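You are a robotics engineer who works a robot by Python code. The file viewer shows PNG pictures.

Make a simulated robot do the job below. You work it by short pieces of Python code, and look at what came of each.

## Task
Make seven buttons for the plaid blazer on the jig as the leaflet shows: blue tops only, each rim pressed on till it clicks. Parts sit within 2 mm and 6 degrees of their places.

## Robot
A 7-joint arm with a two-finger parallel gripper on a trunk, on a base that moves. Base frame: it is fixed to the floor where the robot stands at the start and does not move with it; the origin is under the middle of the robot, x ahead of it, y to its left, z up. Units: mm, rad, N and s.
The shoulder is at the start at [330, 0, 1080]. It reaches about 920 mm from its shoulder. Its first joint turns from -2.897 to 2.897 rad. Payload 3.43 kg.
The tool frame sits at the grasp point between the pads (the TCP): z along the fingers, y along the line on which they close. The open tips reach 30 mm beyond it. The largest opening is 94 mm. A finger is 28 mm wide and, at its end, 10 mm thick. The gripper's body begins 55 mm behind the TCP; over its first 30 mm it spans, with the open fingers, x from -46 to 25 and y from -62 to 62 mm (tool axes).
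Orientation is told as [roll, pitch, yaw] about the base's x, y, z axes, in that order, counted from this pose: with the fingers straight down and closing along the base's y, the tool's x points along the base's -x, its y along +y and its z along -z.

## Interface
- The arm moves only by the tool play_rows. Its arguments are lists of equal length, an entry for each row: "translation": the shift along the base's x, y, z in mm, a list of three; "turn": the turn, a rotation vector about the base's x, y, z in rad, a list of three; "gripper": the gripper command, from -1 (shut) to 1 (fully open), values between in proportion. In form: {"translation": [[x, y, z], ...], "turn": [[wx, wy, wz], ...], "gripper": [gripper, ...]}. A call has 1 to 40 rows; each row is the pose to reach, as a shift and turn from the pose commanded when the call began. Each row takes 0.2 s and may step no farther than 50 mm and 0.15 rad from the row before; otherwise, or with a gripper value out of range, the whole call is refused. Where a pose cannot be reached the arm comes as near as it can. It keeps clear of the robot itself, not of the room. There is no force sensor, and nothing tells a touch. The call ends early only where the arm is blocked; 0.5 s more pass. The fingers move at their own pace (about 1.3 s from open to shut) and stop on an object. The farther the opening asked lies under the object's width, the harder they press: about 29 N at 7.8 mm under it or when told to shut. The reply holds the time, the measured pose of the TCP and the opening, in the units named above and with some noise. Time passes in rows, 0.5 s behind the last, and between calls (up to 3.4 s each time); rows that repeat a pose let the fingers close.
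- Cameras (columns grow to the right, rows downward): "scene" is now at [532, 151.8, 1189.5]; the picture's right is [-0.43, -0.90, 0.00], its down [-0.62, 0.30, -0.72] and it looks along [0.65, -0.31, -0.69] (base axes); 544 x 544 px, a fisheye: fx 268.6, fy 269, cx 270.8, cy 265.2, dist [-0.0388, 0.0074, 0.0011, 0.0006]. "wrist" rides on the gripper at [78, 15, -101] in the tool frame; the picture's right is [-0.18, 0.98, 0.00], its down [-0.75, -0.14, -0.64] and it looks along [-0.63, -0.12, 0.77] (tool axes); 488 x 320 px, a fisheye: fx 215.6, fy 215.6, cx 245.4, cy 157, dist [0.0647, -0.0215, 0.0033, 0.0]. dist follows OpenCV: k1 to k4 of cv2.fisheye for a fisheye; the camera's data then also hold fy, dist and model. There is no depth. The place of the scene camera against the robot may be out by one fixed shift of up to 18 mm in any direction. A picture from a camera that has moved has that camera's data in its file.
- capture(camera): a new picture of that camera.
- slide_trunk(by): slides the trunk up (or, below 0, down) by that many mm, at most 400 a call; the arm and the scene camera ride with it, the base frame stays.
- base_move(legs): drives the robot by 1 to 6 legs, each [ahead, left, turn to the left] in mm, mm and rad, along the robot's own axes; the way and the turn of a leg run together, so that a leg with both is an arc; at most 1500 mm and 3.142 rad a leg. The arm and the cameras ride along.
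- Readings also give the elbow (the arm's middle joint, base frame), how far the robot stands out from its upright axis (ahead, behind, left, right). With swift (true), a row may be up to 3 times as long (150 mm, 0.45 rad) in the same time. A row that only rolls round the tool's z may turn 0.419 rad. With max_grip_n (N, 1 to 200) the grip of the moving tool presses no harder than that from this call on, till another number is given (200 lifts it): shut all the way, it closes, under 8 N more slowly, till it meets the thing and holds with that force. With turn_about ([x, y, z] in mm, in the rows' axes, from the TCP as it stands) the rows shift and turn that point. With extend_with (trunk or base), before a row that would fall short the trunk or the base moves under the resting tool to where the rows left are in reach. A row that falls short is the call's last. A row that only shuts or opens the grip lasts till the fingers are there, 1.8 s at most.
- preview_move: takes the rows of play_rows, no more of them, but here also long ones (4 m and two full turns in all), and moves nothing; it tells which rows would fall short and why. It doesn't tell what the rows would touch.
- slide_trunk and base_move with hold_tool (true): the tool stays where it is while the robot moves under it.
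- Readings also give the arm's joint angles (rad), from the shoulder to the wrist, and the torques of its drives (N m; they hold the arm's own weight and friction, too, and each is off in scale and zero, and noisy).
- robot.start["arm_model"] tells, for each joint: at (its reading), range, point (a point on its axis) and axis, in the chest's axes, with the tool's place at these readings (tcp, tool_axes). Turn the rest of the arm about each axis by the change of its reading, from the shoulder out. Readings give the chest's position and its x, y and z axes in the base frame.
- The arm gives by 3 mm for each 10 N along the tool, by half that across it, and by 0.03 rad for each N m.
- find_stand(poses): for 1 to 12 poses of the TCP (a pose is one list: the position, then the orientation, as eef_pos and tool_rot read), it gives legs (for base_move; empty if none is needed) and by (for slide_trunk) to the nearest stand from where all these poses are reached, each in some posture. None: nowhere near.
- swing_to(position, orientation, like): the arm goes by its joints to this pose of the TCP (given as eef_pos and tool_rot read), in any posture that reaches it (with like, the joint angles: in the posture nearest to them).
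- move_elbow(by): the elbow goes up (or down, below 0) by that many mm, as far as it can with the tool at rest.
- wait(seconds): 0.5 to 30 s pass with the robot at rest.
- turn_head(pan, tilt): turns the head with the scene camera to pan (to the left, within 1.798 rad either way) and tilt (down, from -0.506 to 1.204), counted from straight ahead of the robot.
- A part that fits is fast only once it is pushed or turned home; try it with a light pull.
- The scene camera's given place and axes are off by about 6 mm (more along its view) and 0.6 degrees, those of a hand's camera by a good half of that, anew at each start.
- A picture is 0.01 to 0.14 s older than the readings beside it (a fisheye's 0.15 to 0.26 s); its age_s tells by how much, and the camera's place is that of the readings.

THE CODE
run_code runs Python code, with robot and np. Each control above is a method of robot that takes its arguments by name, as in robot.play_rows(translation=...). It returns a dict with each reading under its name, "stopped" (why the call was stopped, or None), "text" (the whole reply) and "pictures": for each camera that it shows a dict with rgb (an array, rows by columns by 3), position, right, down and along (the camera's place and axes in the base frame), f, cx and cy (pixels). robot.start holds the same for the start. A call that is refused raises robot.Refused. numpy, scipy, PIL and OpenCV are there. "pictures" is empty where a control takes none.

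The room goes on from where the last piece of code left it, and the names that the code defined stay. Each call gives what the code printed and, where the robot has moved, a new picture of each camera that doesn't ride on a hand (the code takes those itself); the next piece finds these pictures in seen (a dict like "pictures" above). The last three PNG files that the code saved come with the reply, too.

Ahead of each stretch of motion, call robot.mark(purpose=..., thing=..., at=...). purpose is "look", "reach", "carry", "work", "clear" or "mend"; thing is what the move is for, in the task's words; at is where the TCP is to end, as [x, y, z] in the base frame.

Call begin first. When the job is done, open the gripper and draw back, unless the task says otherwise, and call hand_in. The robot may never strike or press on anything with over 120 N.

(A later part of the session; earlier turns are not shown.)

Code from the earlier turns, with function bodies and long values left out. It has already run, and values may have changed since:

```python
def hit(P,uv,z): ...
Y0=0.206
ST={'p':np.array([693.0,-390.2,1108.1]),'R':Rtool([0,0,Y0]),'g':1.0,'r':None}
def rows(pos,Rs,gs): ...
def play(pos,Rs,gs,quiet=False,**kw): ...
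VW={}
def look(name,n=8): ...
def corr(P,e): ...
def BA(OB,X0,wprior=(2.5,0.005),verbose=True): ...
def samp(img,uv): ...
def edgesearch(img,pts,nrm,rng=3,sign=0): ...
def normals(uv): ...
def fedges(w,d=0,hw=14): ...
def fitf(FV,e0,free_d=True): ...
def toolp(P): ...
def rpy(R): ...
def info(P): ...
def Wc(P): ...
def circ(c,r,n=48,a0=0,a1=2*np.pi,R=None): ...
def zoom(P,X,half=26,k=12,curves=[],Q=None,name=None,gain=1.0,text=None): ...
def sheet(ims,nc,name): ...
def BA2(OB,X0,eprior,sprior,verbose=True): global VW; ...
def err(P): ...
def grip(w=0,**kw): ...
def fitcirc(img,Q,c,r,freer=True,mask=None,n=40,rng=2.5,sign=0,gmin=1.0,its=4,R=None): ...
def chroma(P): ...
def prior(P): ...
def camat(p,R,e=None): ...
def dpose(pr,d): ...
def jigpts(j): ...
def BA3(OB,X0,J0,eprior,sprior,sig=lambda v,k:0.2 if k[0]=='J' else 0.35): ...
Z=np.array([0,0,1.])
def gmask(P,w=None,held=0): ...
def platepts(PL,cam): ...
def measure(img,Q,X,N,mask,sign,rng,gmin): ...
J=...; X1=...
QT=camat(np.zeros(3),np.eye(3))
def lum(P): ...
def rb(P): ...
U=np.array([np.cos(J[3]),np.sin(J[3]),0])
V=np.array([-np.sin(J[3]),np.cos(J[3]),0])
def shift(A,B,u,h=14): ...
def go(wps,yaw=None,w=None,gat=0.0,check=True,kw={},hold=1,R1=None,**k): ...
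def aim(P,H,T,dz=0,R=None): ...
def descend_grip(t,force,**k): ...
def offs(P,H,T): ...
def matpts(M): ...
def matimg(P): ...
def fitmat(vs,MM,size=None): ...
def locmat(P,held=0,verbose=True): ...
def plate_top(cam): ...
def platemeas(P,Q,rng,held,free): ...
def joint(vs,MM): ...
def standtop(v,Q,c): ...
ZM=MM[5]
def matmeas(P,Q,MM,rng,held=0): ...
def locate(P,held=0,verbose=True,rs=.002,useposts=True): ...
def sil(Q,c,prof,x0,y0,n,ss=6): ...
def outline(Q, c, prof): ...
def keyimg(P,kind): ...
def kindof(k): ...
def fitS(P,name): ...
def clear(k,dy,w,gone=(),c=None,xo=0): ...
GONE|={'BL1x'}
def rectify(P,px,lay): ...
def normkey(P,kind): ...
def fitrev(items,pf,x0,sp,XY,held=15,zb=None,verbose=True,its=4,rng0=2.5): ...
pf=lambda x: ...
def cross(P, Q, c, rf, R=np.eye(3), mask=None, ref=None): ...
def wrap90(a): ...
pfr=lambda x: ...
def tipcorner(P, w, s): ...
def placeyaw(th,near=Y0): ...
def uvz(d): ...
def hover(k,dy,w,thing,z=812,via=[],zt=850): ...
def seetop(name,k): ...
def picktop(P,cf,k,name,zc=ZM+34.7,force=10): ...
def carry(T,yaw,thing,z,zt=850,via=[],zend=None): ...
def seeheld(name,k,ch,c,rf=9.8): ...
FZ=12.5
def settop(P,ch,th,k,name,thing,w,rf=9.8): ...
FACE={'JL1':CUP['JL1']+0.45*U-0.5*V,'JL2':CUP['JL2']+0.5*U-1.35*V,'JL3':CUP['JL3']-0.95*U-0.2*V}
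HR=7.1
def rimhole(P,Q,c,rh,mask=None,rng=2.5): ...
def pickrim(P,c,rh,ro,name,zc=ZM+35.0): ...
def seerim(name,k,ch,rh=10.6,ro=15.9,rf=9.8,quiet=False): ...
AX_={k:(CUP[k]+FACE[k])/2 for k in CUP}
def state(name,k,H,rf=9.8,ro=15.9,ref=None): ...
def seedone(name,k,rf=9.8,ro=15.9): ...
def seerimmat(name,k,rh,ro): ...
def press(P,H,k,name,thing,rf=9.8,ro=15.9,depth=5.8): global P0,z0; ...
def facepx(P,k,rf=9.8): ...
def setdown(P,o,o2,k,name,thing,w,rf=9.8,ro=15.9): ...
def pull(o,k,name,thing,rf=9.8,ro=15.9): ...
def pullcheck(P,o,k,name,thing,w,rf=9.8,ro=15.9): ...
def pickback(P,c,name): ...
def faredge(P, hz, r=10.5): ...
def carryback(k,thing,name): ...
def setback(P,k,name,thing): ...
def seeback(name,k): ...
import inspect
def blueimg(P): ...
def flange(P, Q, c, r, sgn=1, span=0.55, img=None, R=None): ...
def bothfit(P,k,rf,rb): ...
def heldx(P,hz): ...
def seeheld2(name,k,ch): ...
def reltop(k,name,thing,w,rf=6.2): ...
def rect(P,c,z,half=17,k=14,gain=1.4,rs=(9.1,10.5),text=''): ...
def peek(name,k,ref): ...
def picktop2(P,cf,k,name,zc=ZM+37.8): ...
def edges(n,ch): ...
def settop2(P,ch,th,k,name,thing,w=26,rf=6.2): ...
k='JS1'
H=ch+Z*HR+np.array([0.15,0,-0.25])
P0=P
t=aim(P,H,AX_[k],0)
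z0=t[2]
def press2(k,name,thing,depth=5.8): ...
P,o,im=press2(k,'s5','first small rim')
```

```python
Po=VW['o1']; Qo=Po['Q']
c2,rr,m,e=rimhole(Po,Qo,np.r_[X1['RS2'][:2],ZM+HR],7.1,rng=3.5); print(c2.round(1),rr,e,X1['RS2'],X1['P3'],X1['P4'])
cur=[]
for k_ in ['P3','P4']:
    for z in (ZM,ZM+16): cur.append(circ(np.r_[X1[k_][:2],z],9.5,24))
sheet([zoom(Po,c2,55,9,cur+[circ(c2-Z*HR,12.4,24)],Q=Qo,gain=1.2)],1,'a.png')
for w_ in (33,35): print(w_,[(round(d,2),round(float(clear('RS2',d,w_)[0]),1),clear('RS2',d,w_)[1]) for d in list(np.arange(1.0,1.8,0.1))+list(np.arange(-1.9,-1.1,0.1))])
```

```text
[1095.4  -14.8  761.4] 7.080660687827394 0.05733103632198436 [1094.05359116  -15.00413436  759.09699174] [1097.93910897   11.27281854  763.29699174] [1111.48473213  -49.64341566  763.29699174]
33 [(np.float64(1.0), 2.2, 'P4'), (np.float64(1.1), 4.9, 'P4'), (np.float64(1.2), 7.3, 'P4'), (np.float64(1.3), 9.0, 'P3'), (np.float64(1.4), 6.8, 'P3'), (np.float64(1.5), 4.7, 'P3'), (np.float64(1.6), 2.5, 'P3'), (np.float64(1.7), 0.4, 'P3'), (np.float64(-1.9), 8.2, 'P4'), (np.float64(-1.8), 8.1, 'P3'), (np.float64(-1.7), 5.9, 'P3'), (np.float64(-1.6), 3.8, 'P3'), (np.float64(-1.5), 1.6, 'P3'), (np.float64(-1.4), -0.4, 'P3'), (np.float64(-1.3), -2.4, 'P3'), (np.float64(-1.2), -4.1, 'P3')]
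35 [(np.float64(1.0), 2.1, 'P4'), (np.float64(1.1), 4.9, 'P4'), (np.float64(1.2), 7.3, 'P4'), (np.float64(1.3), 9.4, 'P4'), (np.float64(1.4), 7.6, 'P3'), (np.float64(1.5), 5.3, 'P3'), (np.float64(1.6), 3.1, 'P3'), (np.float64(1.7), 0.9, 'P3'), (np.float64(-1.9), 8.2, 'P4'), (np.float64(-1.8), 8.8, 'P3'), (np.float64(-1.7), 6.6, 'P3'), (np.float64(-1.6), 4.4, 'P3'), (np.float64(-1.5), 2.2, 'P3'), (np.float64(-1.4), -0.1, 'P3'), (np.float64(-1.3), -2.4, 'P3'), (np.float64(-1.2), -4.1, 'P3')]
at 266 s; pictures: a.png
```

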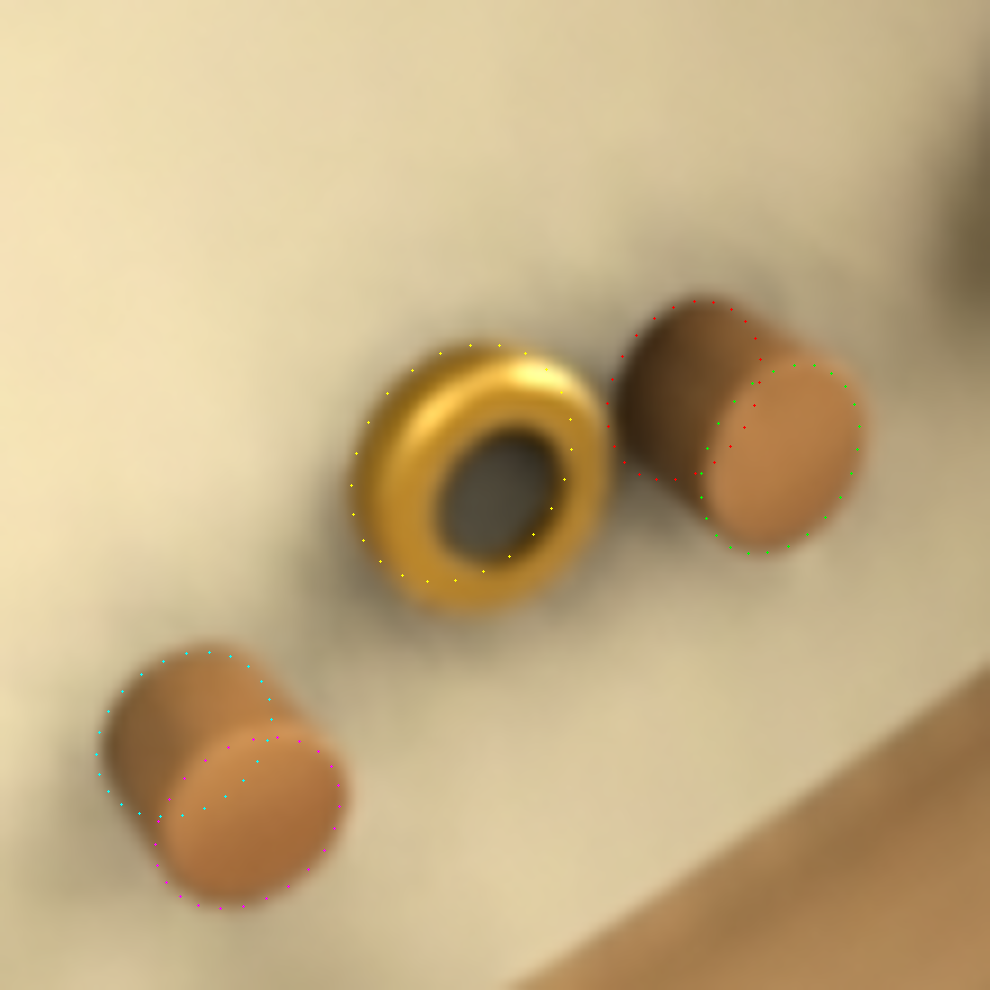

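```python
X1['RS2'][:2]=[1095.4,-15.0]
print([(d,clear('RS2',d,35),clear('RS2',d,25)) for d in (1.27,1.32,1.36)])
r=hover('RS2',1.31,35,'second small rim',z=812)
if r: P,c,ok=seerimmat('t1','RS2',7.1,12.4); print(ok)
```

```text
[(1.27, (np.float64(8.9653825167007), 'P4'), (np.float64(7.574720474114585), 'P3')), (1.32, (np.float64(9.888365858403361), 'P4'), (np.float64(6.639491019221829), 'P3')), (1.36, (np.float64(9.45582854070723), 'P3'), (np.float64(5.895280320094212), 'P3'))]
t 270.4 n 20 cmd [1095.4  -15.   812. ] err [0.1 0.3 0.3] rot [0.002, 0.005, 1.516] w 34.4 elb [856.9, -249.7, 1092.6] q [ 0.81  1.5  -1.79  1.66  1.48 -1.36 -0.43] ch 1123.9
pose-cmd [ 0.98  0.62 -0.15] hole [1093.9   -11.88  761.4 ] 6.97 0.07 from map [-1.5  3.1  0. ]
True
at 270 s; pictures: scene, a.png, c.png
```

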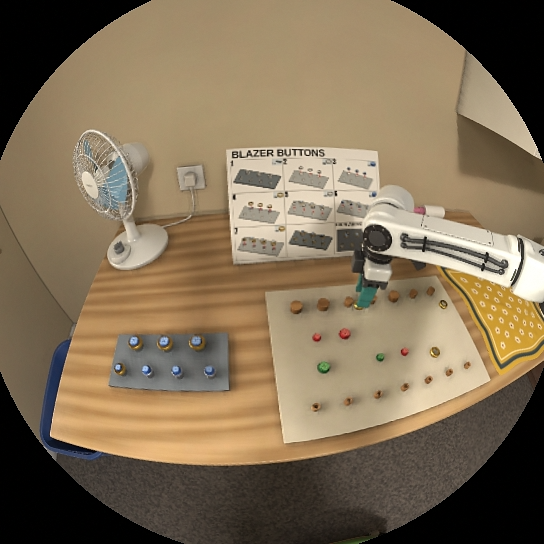

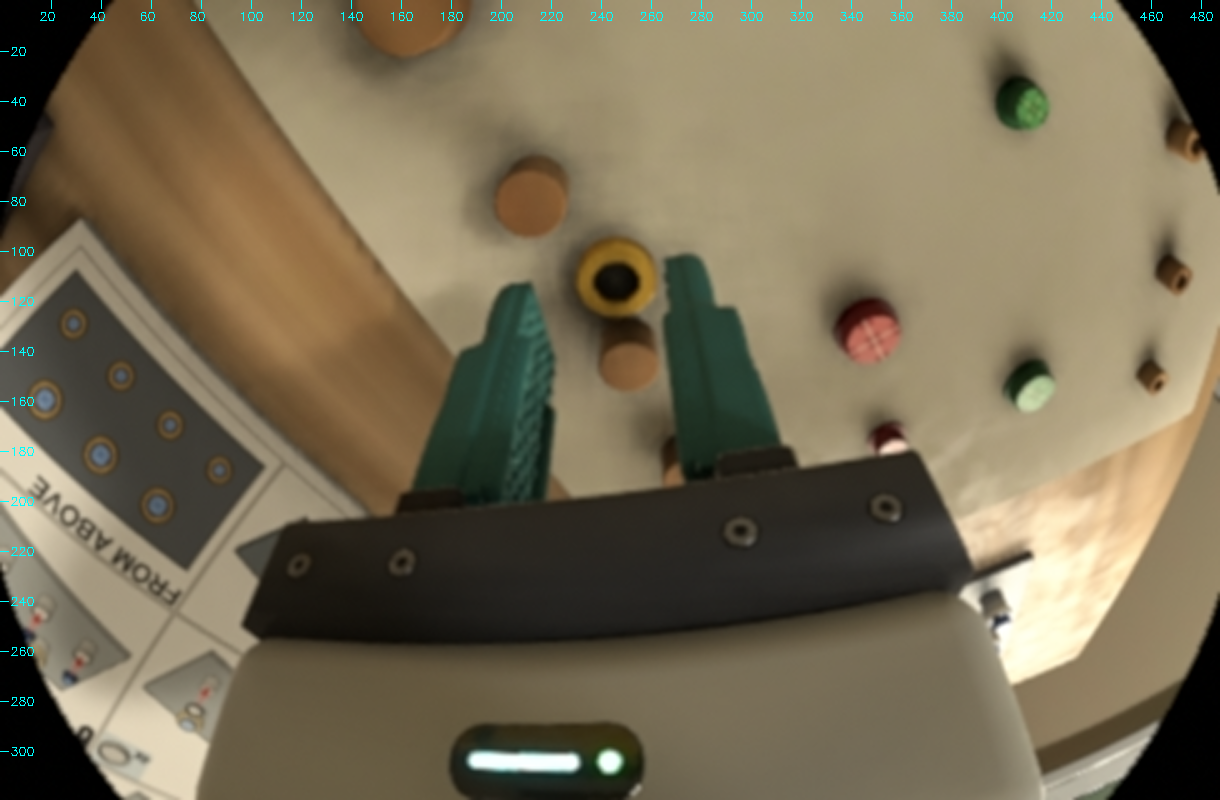

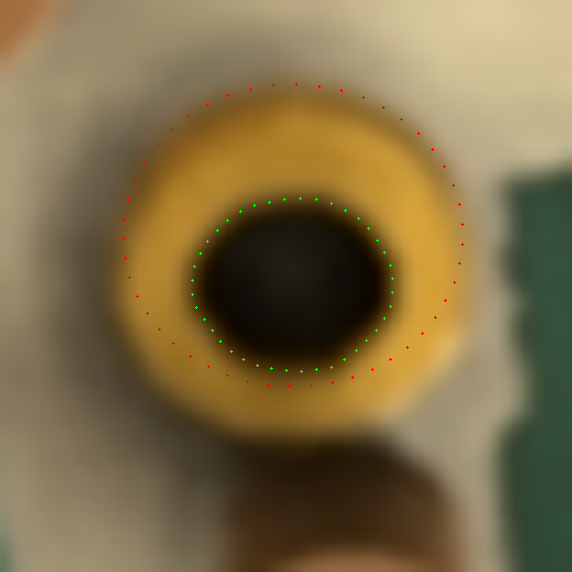

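```python
a=rpy(P['pose'][1])[2]; u_=np.array([np.cos(a),np.sin(a),0]); v_=np.array([-np.sin(a),np.cos(a),0]); good=True
for nm,px in [('P4',(212,80.5)),('P3',(250.5,144.5))]:
    d=hit(P['Q'],np.array(px,float),ZM+16)[0]-c; x,y=abs(d@u_),abs(d@v_)
    cl=[np.hypot(max(x-14,0),max(w_/2-y,y-w_/2-11,0))-10 for w_ in (35,24.7)]; print(nm,round(d@u_,1),round(d@v_,1),np.round(cl,1)); good&=min(cl)>4
if good:
    ch=pickrim(P,c,7.1,12.4,'t2',zc=ZM+35.2); print(ST['r']['gripper_width'])
```

```text
P4 -33.5 -17.1 [9.5 9.5]
P3 24.6 -1.1 [9.5 5.4]
t 272.2 n 6 cmd [1092.6  -12.3  789.5] err [0.5 0.7 0.8] rot [0.002, 0.005, 1.516] w 24.2 elb [853.1, -245.3, 1077.8] q [ 0.8   1.47 -1.82  1.66  1.44 -1.34 -0.42] ch 1123.9
pose-cmd [0.8  0.43 0.79] hole in tool [-0.08 -0.3  28.46] 6.99 0.16
24.2
at 272 s; pictures: scene, b.png
```

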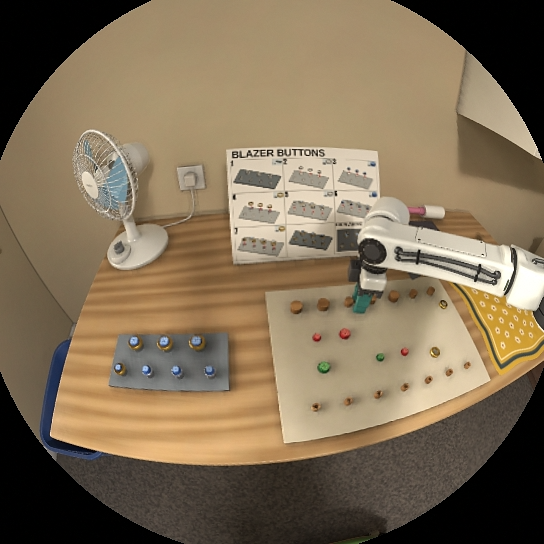

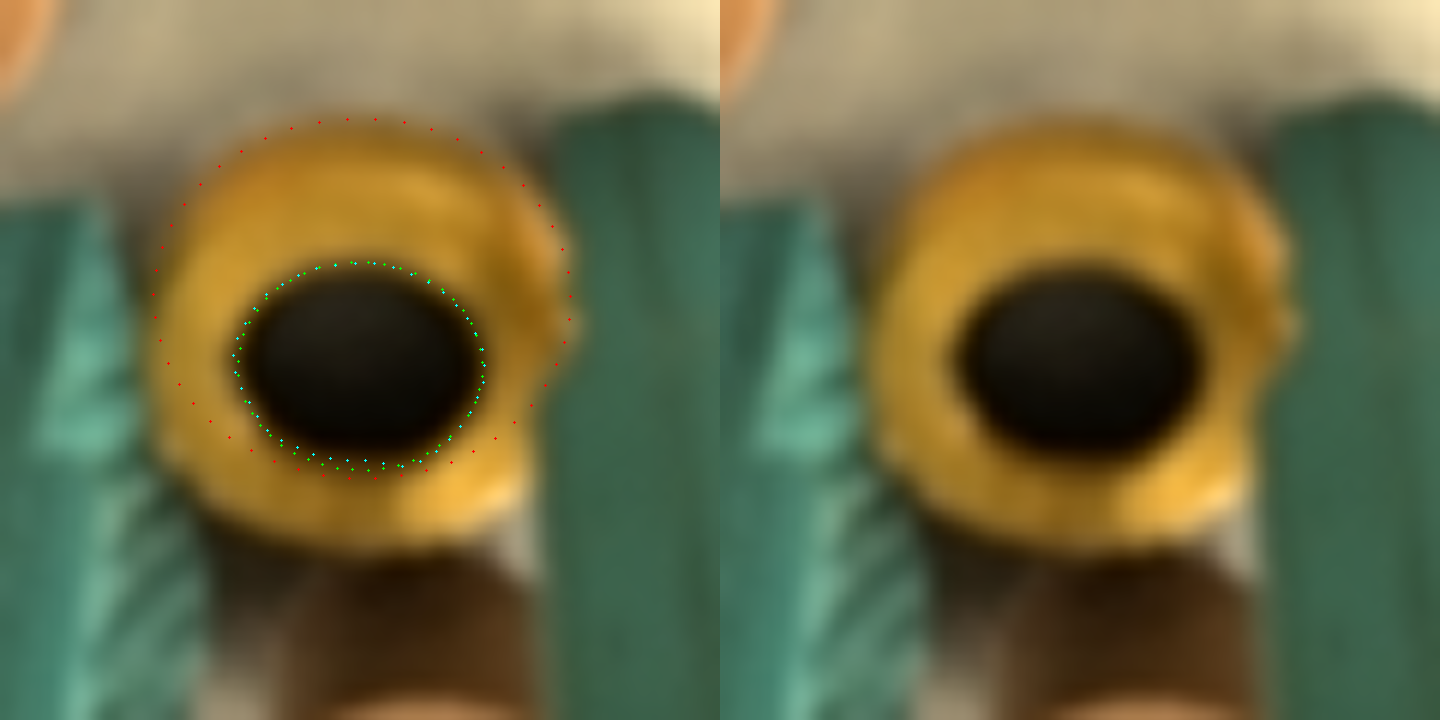

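```python
GONE.add('RS2'); k='JS2'; H=ch+Z*HR+np.array([0.15,-0.06,-0.35]); print(H)
T=AX_[k]-1.0*U+0.1*V+U*H[0]; p=ST['p'].copy(); q=p-9*u_
robot.mark(purpose='carry',thing='second small rim',at=[round(T[0]),round(T[1]),807])
r=go([[q[0],q[1],852],[T[0],T[1],852],[T[0],T[1],823]],yaw=Y0,rad=[38,26],acc=11,dec=8,hold=2,turn=(.1,.9))
if r:
    P,c2,o,im=seerim('t3',k,ch,rh=7.1,ro=12.4,rf=6.2); sheet([im,zoom(P,ch,31,10,Q=QT,gain=1.4)],2,'c.png')
```

```text
[ 0.07055593 -0.36196453 35.21171111]
t 276.3 n 20 cmd [859.7 408.3 823. ] err [1.  0.2 1. ] rot [0.002, -0.002, 0.21] w 24.4 elb [871.3, 67.2, 1070.1] q [-0.07  1.43 -1.68  1.61  1.42 -1.47  1.7 ] ch 1123.2
loc [860.12 408.33 822.99] -cmd [ 0.46  0.   -0.01] -prior [ 0.21 -0.47 -0.96] rpy [ 0.0017 -0.0006  0.211 ] sd [0.1  0.29 0.18] e0:24/0.07 e2:9/0.02 e3:14/0.05
hole in tool [-0.22 -0.46 28.46] 7.31 0.12 offset u,v,z [-0.33 -0.36 15.09]
at 276 s; pictures: scene, c.png
```

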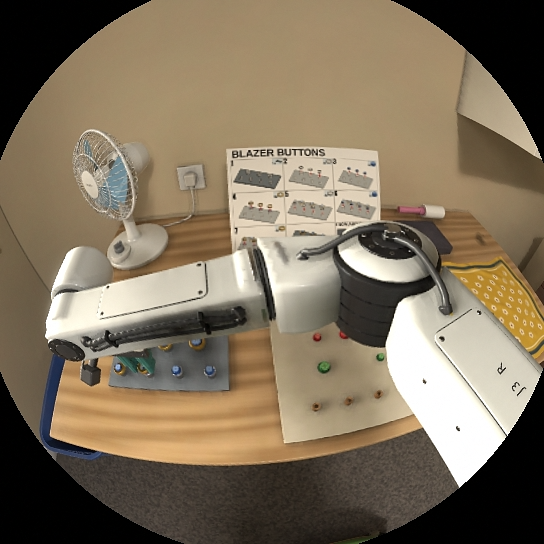

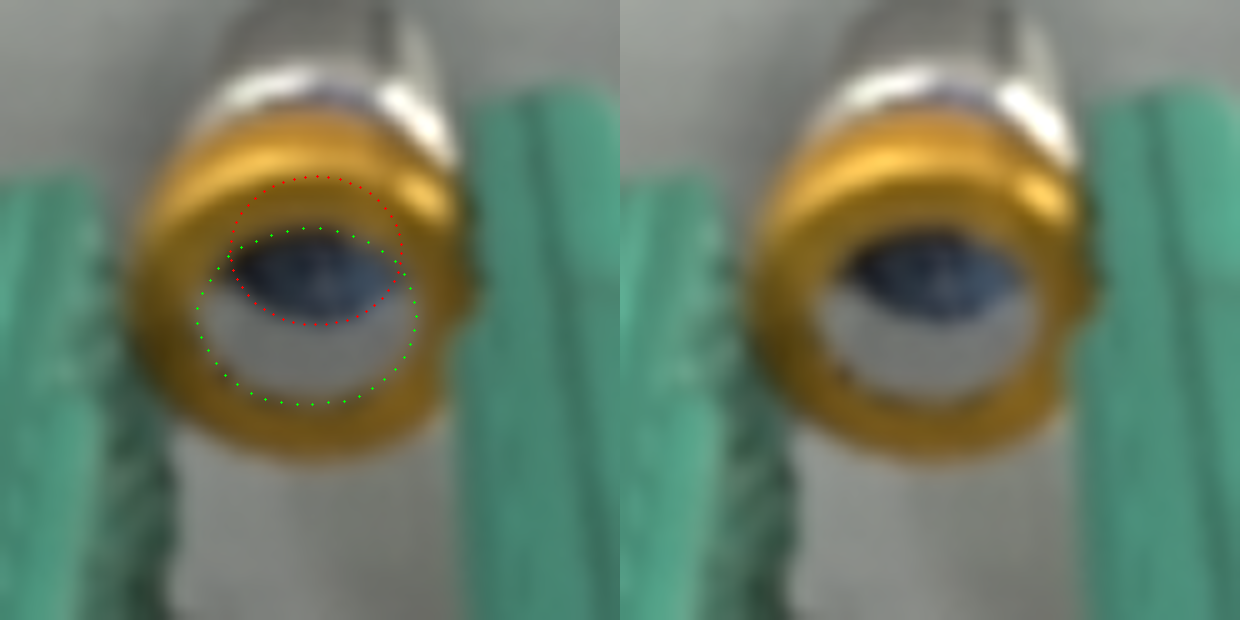

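```python
def fit_and_press(P,k,name,thing,du=0.0):
    global P0,z0
    P0=P; t=aim(P,H,AX_[k]+du*U,0); z0=t[2]
    r=go([t+Z*2.6],vmax=5,dec=3,acc=8,hold=1)
    P,o,im=state(name,k,H,6.2,12.4,ref=P0); cf,th,amp=cross(P,P['Q'],FACE[k]+Z*FZ,5.6); d=uvz(cf-FACE[k])[:2]
    if o[2]<3.7 and np.hypot(*o[:2])<1.0 and np.hypot(*(d-o[:2]))<1.0 and abs(wrap90(th-J[3]))<0.08:
        P,o,im2=press2(k,name+'x',thing); sheet([im,im2],2,'c.png'); return P,o,True
    print('NOT PRESSED'); sheet([im],1,'c.png'); return P,o,False
P,o,ok=fit_and_press(P,k,'t4','second small rim',du=-0.15)
```

```text
t 277.6 n 5 cmd [860.  408.7 810.2] err [ 0.4 -0.3  0.2] rot [0.002, -0.002, 0.21] w 24.4 elb [870.0, 67.2, 1062.6] q [-0.08  1.42 -1.71  1.6   1.42 -1.44  1.7 ] ch 1122.5
t4 cmd 2.6 rim [0.43 0.   2.63] give 0.0 rpy [ 0.0014 -0.0019  0.2108] face [-0.02  0.33] ang 3.0 face px [241.68 127.  ] rim px shift [0.03 0.14] w 24.4 tq [25.56, 15.15]
t 279.1 n 7 cmd [860.4 408.8 801.8] err [0.1 0.8 5.3] rot [0.002, -0.002, 0.212] w 24.4 elb [869.2, 67.0, 1061.4] q [-0.08  1.42 -1.71  1.59  1.41 -1.44  1.69] ch 1122.6
t4x cmd -5.8 rim [ 0.73  0.21 -0.69] give 5.1 rpy [ 0.0013 -0.0009  0.2124] face [-0.17  0.59] ang 0.9 face px [241.55 129.09] rim px shift [ 0.01 -0.37] w 24.4 tq [20.28, 9.85]
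at 279 s; pictures: scene, c.png
```

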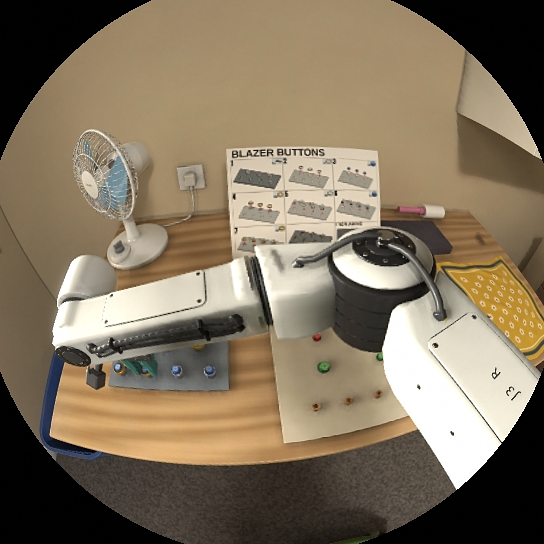

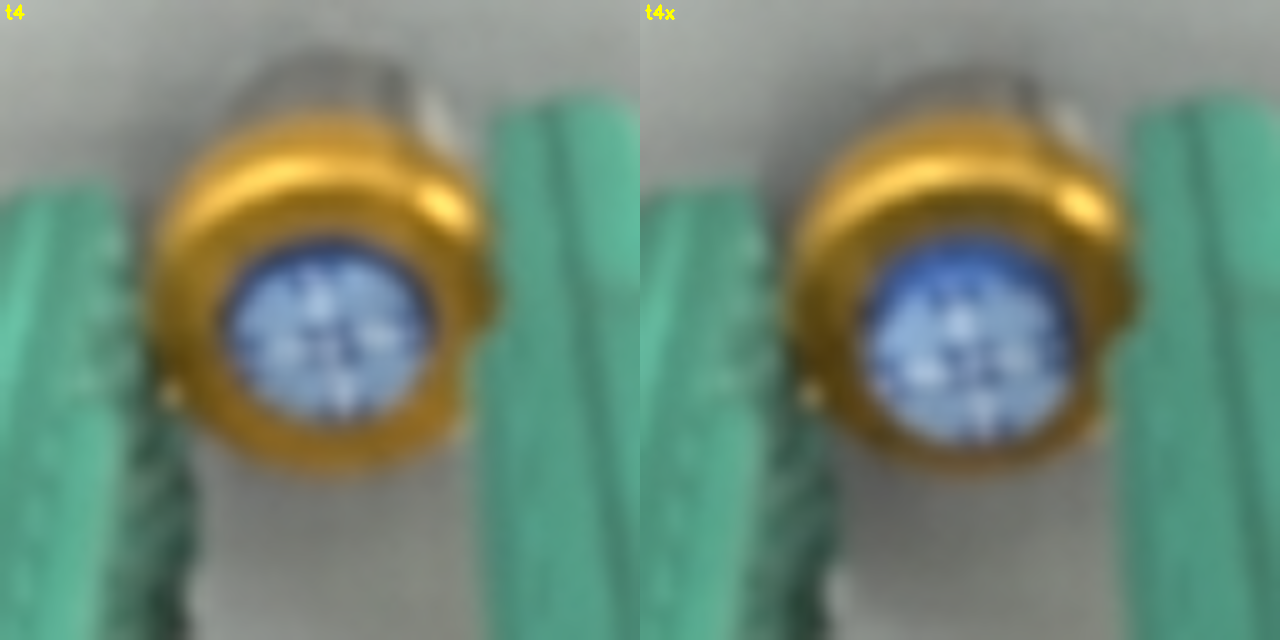

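```python
P2,o2=pullcheck(P,o,k,'t6','second small',37,rf=6.2,ro=12.4)
```

```text
t 280.4 n 6 cmd [860.  408.7 810.5] err [ 1.   0.2 -1.1] rot [0.002, -0.003, 0.21] w 24.4 elb [871.6, 68.3, 1060.1] q [-0.08  1.42 -1.7   1.6   1.41 -1.44  1.7 ] ch 1122.4
t6p cmd 2.9 rim [ 0.42 -0.09  2.02] give -0.9 rpy [ 0.0012 -0.0026  0.2106] face [ 1.22 -0.08] ang 1.4 face px [241.57 129.11] rim px shift [ 0.04 -0.4 ] w 24.4 tq [26.48, 15.91]
lift 2.7 face moved in hand, px [0.01 0.02]
recentre [ 0.23 -0.01  0.  ]
t 281.2 n 3 cmd [860.2 408.7 807.1] err [ 0.3 -0.   0.8] rot [0.002, -0.003, 0.21] w 24.4 elb [872.6, 68.0, 1063.0] q [-0.08  1.42 -1.7   1.6   1.41 -1.44  1.7 ] ch 1122.5
t 282.3 n 1 cmd [860.2 408.7 807.1] err [ 0.   0.9 -0.8] rot [0.002, -0.003, 0.21] w 37.2 elb [869.3, 66.2, 1059.6] q [-0.08  1.42 -1.7   1.6   1.41 -1.44  1.7 ] ch 1122.5
JS2 face from post [-0.72  0.52 12.5 ] angle 0.0 0.035
at 282 s; pictures: scene, b.png
```

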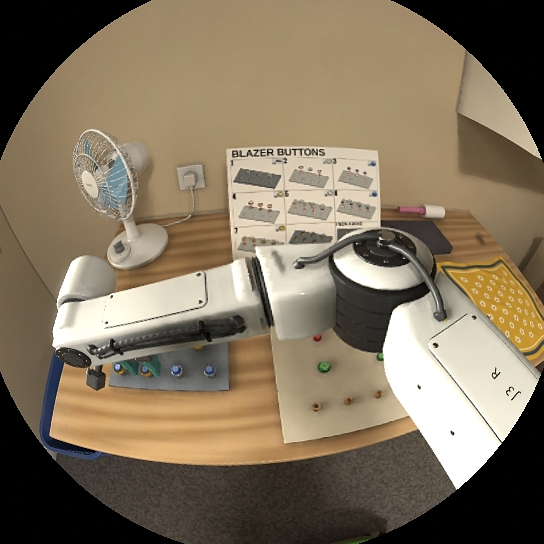

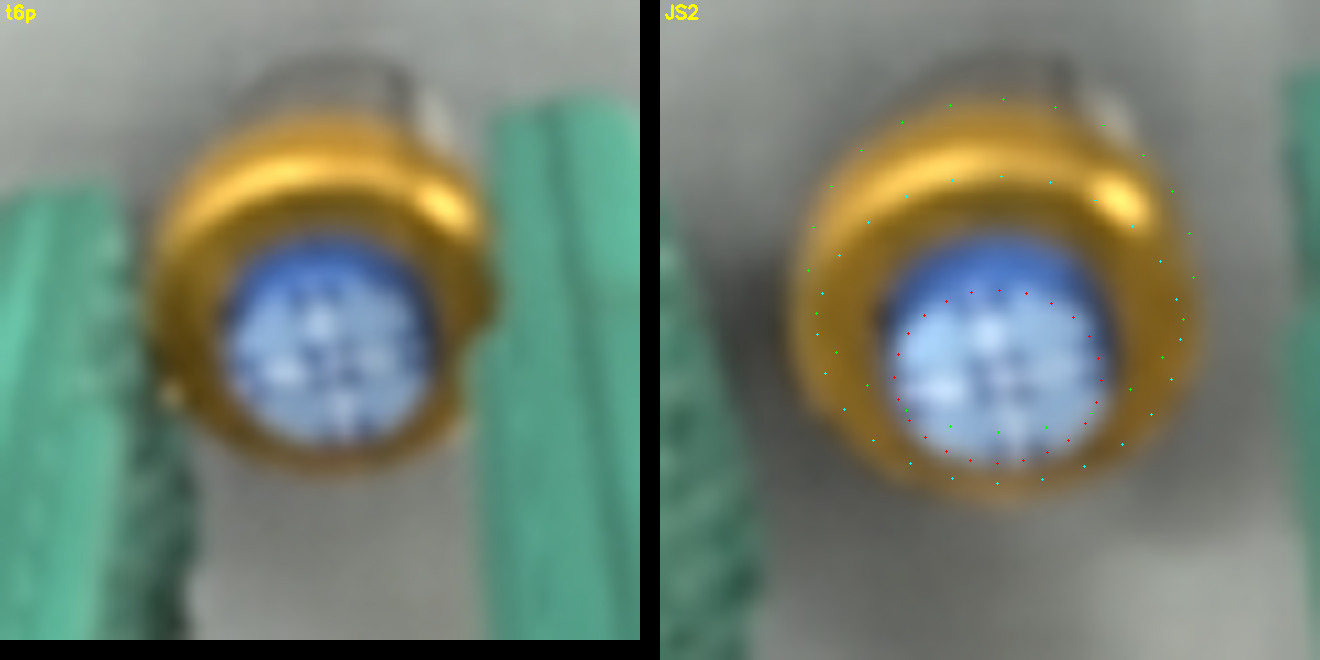

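```python
X1['RS3'][:2]=[968,-192]; print(clear('RS3',0,37))
r=hover('RS3',0,None,'third small rim',z=812)
if r: P,c,ok=seerimmat('u1','RS3',7.1,12.4); print(ok)
```

```text
(np.float64(38.74997323280846), 'red3')
t 286.9 n 21 cmd [ 968. -192.  812.] err [ 1.  -0.5 -0.5] rot [0.002, -0.003, 0.21] w 37.2 elb [705.8, -402.1, 1100.2] q [ 1.38  1.54 -1.87  2.13  1.38 -1.33  0.77] ch 1123.8
pose-cmd [ 0.91 -0.63 -0.99] hole [ 969.5  -192.35  761.4 ] 7.04 0.06 from map [ 1.5 -0.3  0. ]
True
at 287 s; pictures: scene, a.png, c.png
```

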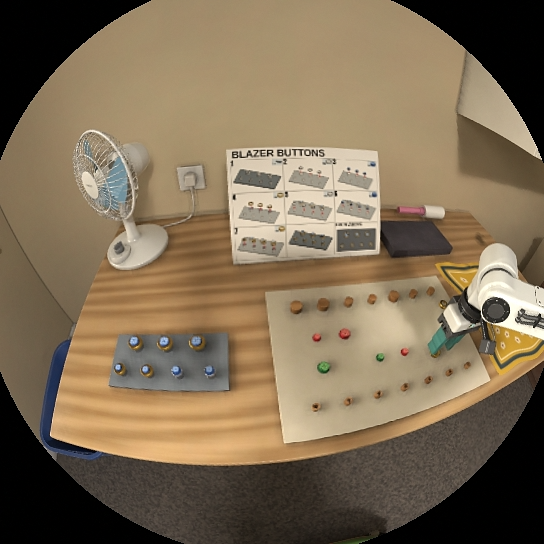

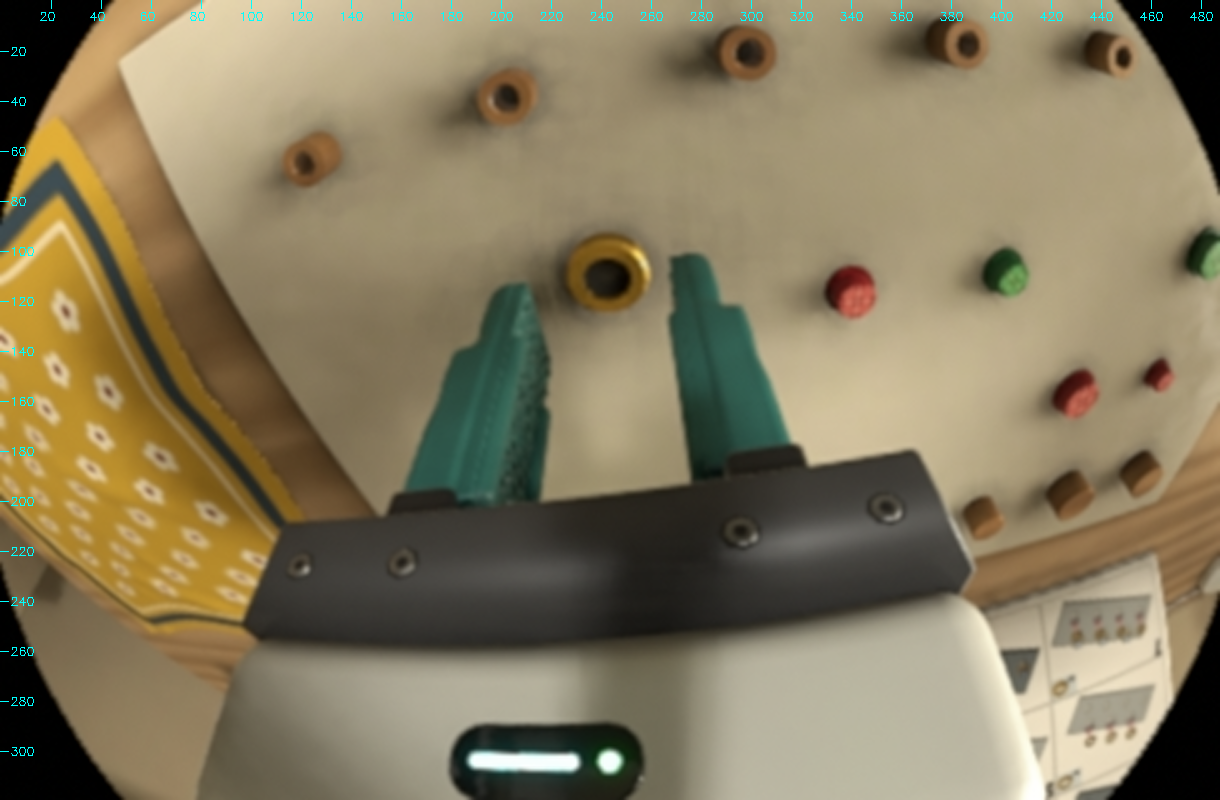

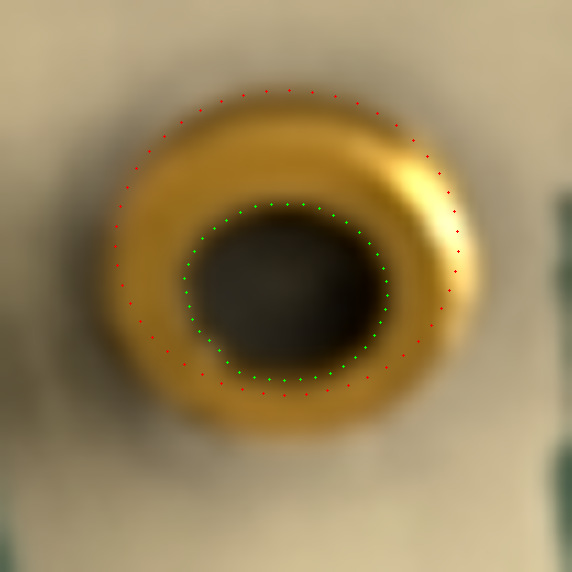

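```python
ch=pickrim(P,c+0.4*U,7.1,12.4,'u2',zc=ZM+35.1); print(ST['r']['gripper_width'])
```

```text
t 288.7 n 6 cmd [ 968.8 -191.3  789.4] err [ 1.1 -0.1  0.7] rot [0.004, -0.003, 0.212] w 24.8 elb [707.3, -398.8, 1083.4] q [ 1.38  1.5  -1.91  2.1   1.33 -1.31  0.76] ch 1123.8
pose-cmd [ 1.03 -0.26 -0.09] hole in tool [ 0.43 -0.42 27.77] 6.94 0.14
24.8
at 289 s; pictures: scene, b.png
```

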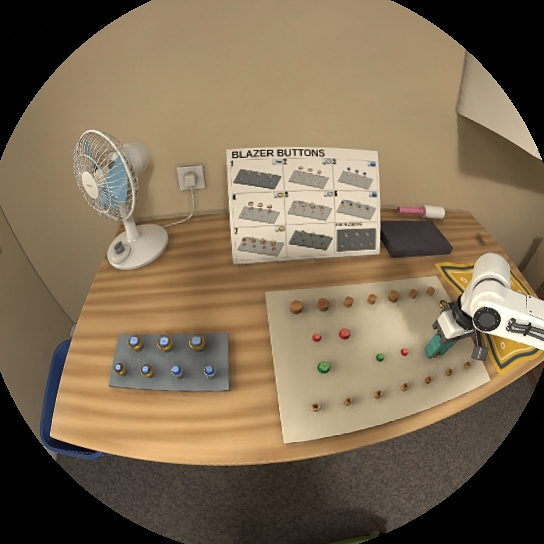

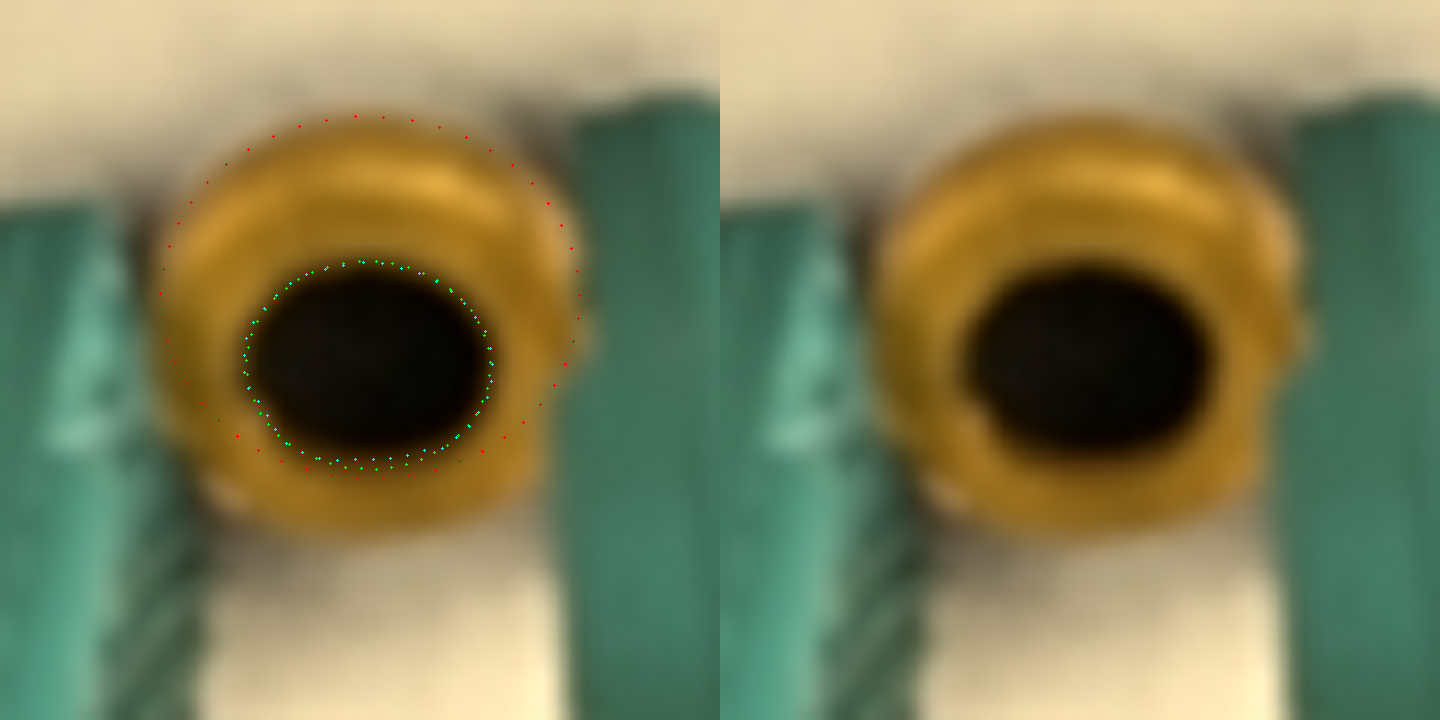

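```python
GONE.add('RS3'); k='JS3'; H=ch+Z*HR+np.array([0.3,0.02,-0.3]); print(H)
r=carry(AX_[k]-0.9*U+0.2*V+U*H[0],Y0,'third small rim',822.3,zend=806)
if r:
    P,c2,o,im=seerim('u3',k,ch,rh=7.1,ro=12.4,rf=6.2); sheet([im,zoom(P,ch,31,10,Q=QT,gain=1.4)],2,'c.png')
```

```text
[ 0.73025632 -0.40349026 34.57399096]
t 293.0 n 21 cmd [874.5 346.5 822.3] err [-1.6 -0.3  0.3] rot [0.002, -0.003, 0.21] w 24.5 elb [890.8, 5.9, 1069.3] q [ 0.1   1.44 -1.71  1.8   1.4  -1.46  1.71] ch 1123.7
loc [875.13 346.72 822.49] -cmd [0.61 0.19 0.19] -prior [ 1.55 -0.18 -0.21] rpy [ 0.0016 -0.0028  0.2109] sd [0.13 0.29 0.14] e0:24/0.06 e1:2/0.17 e2:7/0.08 e3:10/0.07
hole in tool [ 0.38 -0.37 27.77] 7.26 0.23 offset u,v,z [ 0.01 -0.17 15.27]
at 293 s; pictures: scene, c.png
```

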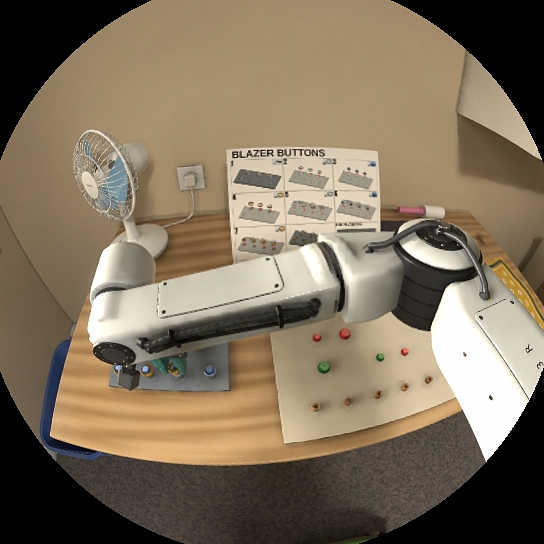

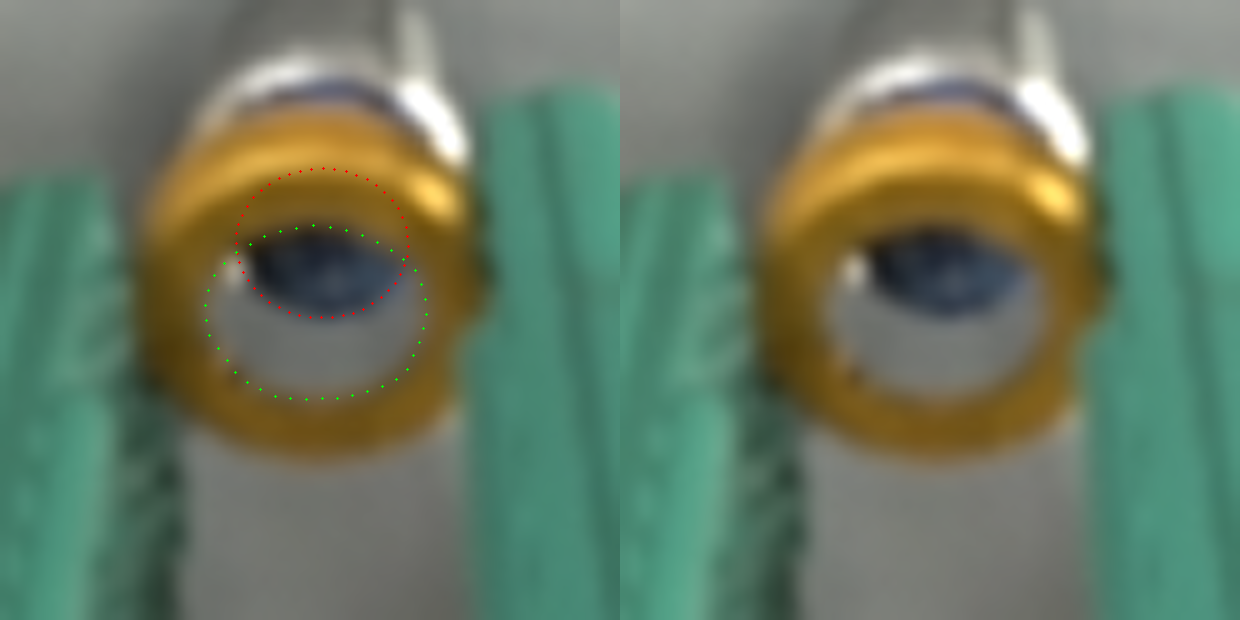

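```python
P,o,ok=fit_and_press(P,k,'u4','third small rim',du=-0.15)
```

```text
t 294.2 n 5 cmd [874.5 346.6 809.3] err [ 1.3 -0.9 -0. ] rot [0.002, -0.003, 0.212] w 24.5 elb [888.3, 6.1, 1060.7] q [ 0.1   1.41 -1.73  1.78  1.38 -1.45  1.71] ch 1123.7
u4 cmd 2.6 rim [-0.42 -0.04  2.97] give 0.4 rpy [ 0.0022 -0.0031  0.2117] face [-0.9  -0.02] ang 0.7 face px [241.21 126.53] rim px shift [0.07 0.11] w 24.5 tq [23.32, 15.58]
t 295.7 n 7 cmd [874.9 346.7 800.9] err [-0.  -0.8  6.7] rot [0.002, -0.003, 0.212] w 24.5 elb [886.6, 4.7, 1060.2] q [ 0.1   1.41 -1.74  1.78  1.38 -1.44  1.7 ] ch 1125.0
u4x cmd -5.8 rim [-0.05 -0.39 -0.52] give 5.3 rpy [ 0.0019 -0.0026  0.2116] face [-1.04 -0.4 ] ang -0.6 face px [240.95 128.7 ] rim px shift [ 0.05 -0.46] w 24.5 tq [19.18, 9.92]
at 296 s; pictures: scene, c.png
```

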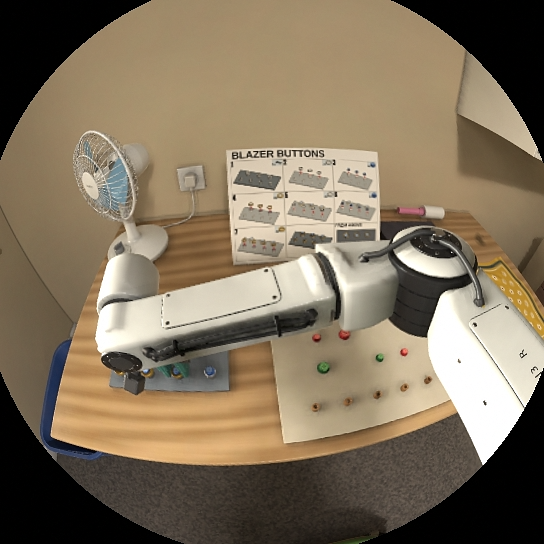

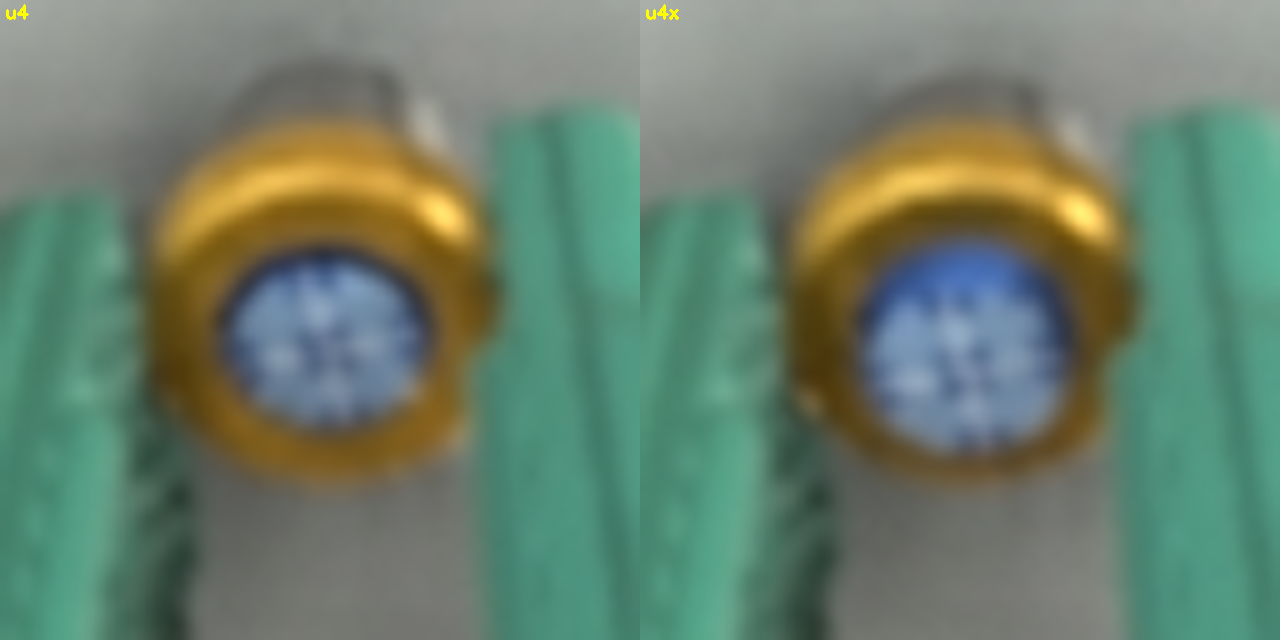

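```python
src=inspect.getsource(setdown).replace('o2[0]-0.25','o2[0]-0.55'); exec(src)
def pull(o,k,name,thing,rf=9.8,ro=15.9):
    robot.mark(purpose='work',thing='light pull on %s'%thing,at=np.round(np.r_[ST['p'][:2],z0+o[2]+3]).tolist())
    r=go([np.r_[ST['p'][:2]-PB*U[:2],z0+o[2]+3.6]],vmax=4,dec=3,acc=5,hold=2)
    return state(name,k,H,rf,ro,ref=P0)
PB=0.0
P2,o2=pullcheck(P,o,k,'u6','third small',37,rf=6.2,ro=12.4)
```

```text
t 297.0 n 6 cmd [874.9 346.7 809.8] err [-0.   1.1 -0.5] rot [0.002, -0.003, 0.212] w 24.5 elb [890.4, 2.4, 1063.7] q [ 0.1   1.42 -1.74  1.78  1.38 -1.44  1.71] ch 1124.8
u6p cmd 3.1 rim [ 0.17 -0.14  2.37] give -0.7 rpy [ 0.0016 -0.0032  0.2113] face [ 0.96 -0.53] ang -0.9 face px [240.99 128.68] rim px shift [ 0.02 -0.5 ] w 24.5 tq [24.2, 15.64]
lift 2.9 face moved in hand, px [ 0.03 -0.03]
recentre [ 0.38 -0.46  0.  ]
t 297.7 n 3 cmd [875.4 346.3 806.4] err [ 0.5 -0.7  1. ] rot [0.004, -0.003, 0.212] w 24.5 elb [886.7, 6.4, 1062.3] q [ 0.1   1.41 -1.74  1.78  1.38 -1.44  1.7 ] ch 1124.9
t 298.5 n 1 cmd [875.4 346.3 806.4] err [ 0.8 -0.8  0.6] rot [0.004, -0.002, 0.21] w 37.4 elb [886.7, 6.4, 1062.3] q [ 0.1   1.41 -1.74  1.78  1.38 -1.44  1.7 ] ch 1124.8
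JS3 face from post [-0.4  -0.03 12.5 ] angle 0.5 0.035
at 299 s; pictures: scene, b.png
```

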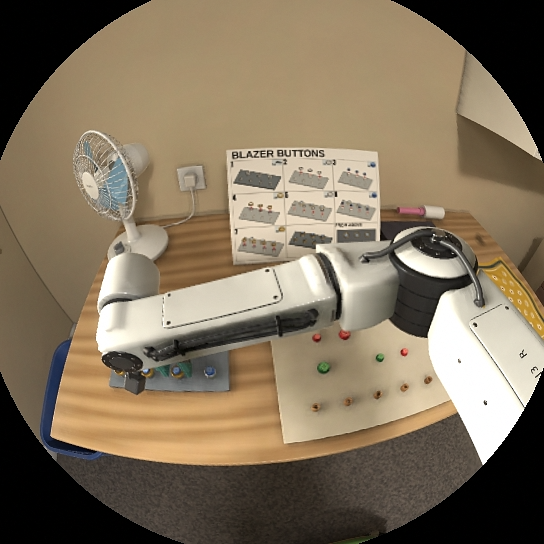

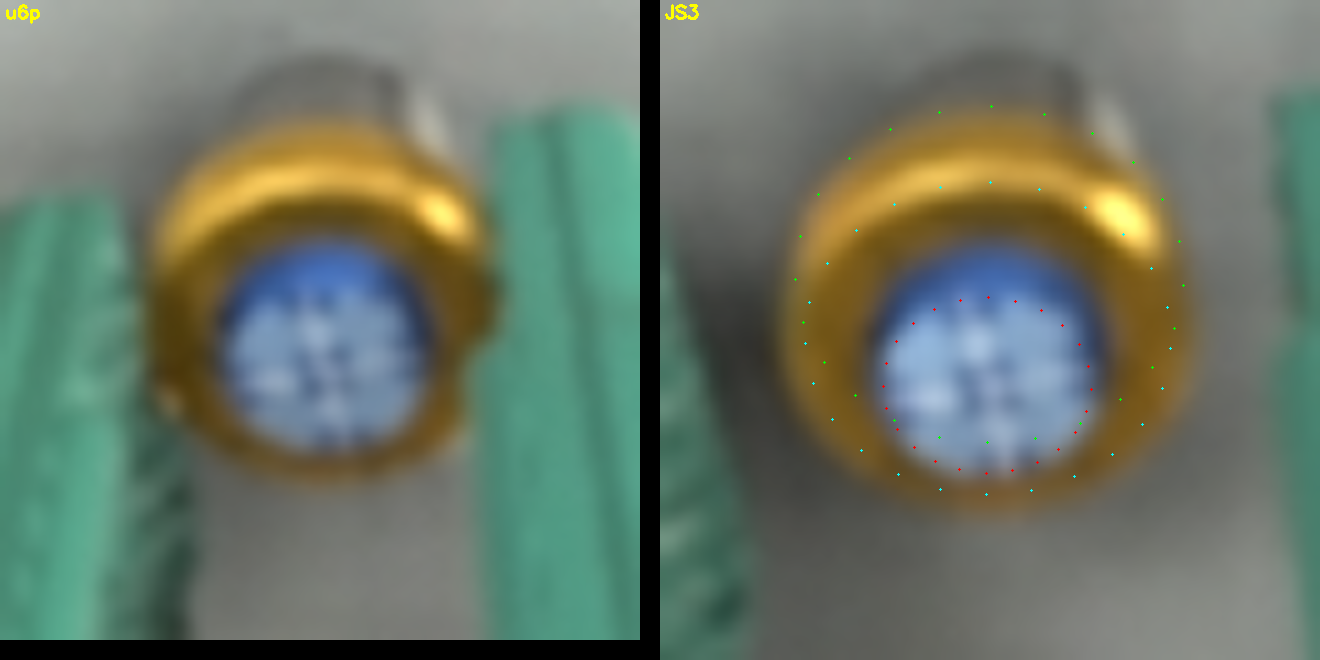

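```python
X1['RS4'][:2]=[1111.5,-262.5]; print(clear('RS4',0,37))
r=hover('RS4',0,None,'fourth small rim',z=812)
if r: P,c,ok=seerimmat('v1','RS4',7.1,12.4); print(ok)
```

```text
(np.float64(22.186174461652577), 'P7')
t 303.0 n 22 cmd [1111.5 -262.5  812. ] err [ 0.6 -0.4  0.5] rot [-0.001, -0.001, 0.202] w 37.4 elb [784.6, -340.1, 1087.4] q [ 1.12  1.48 -1.76  1.45  1.5  -1.37  0.34] ch 1124.4
pose-cmd [ 0.95 -0.19  0.67] hole [1111.5  -261.05  761.4 ] 7.08 0.09 from map [-0.   1.5  0. ]
True
at 303 s; pictures: scene, a.png, c.png
```

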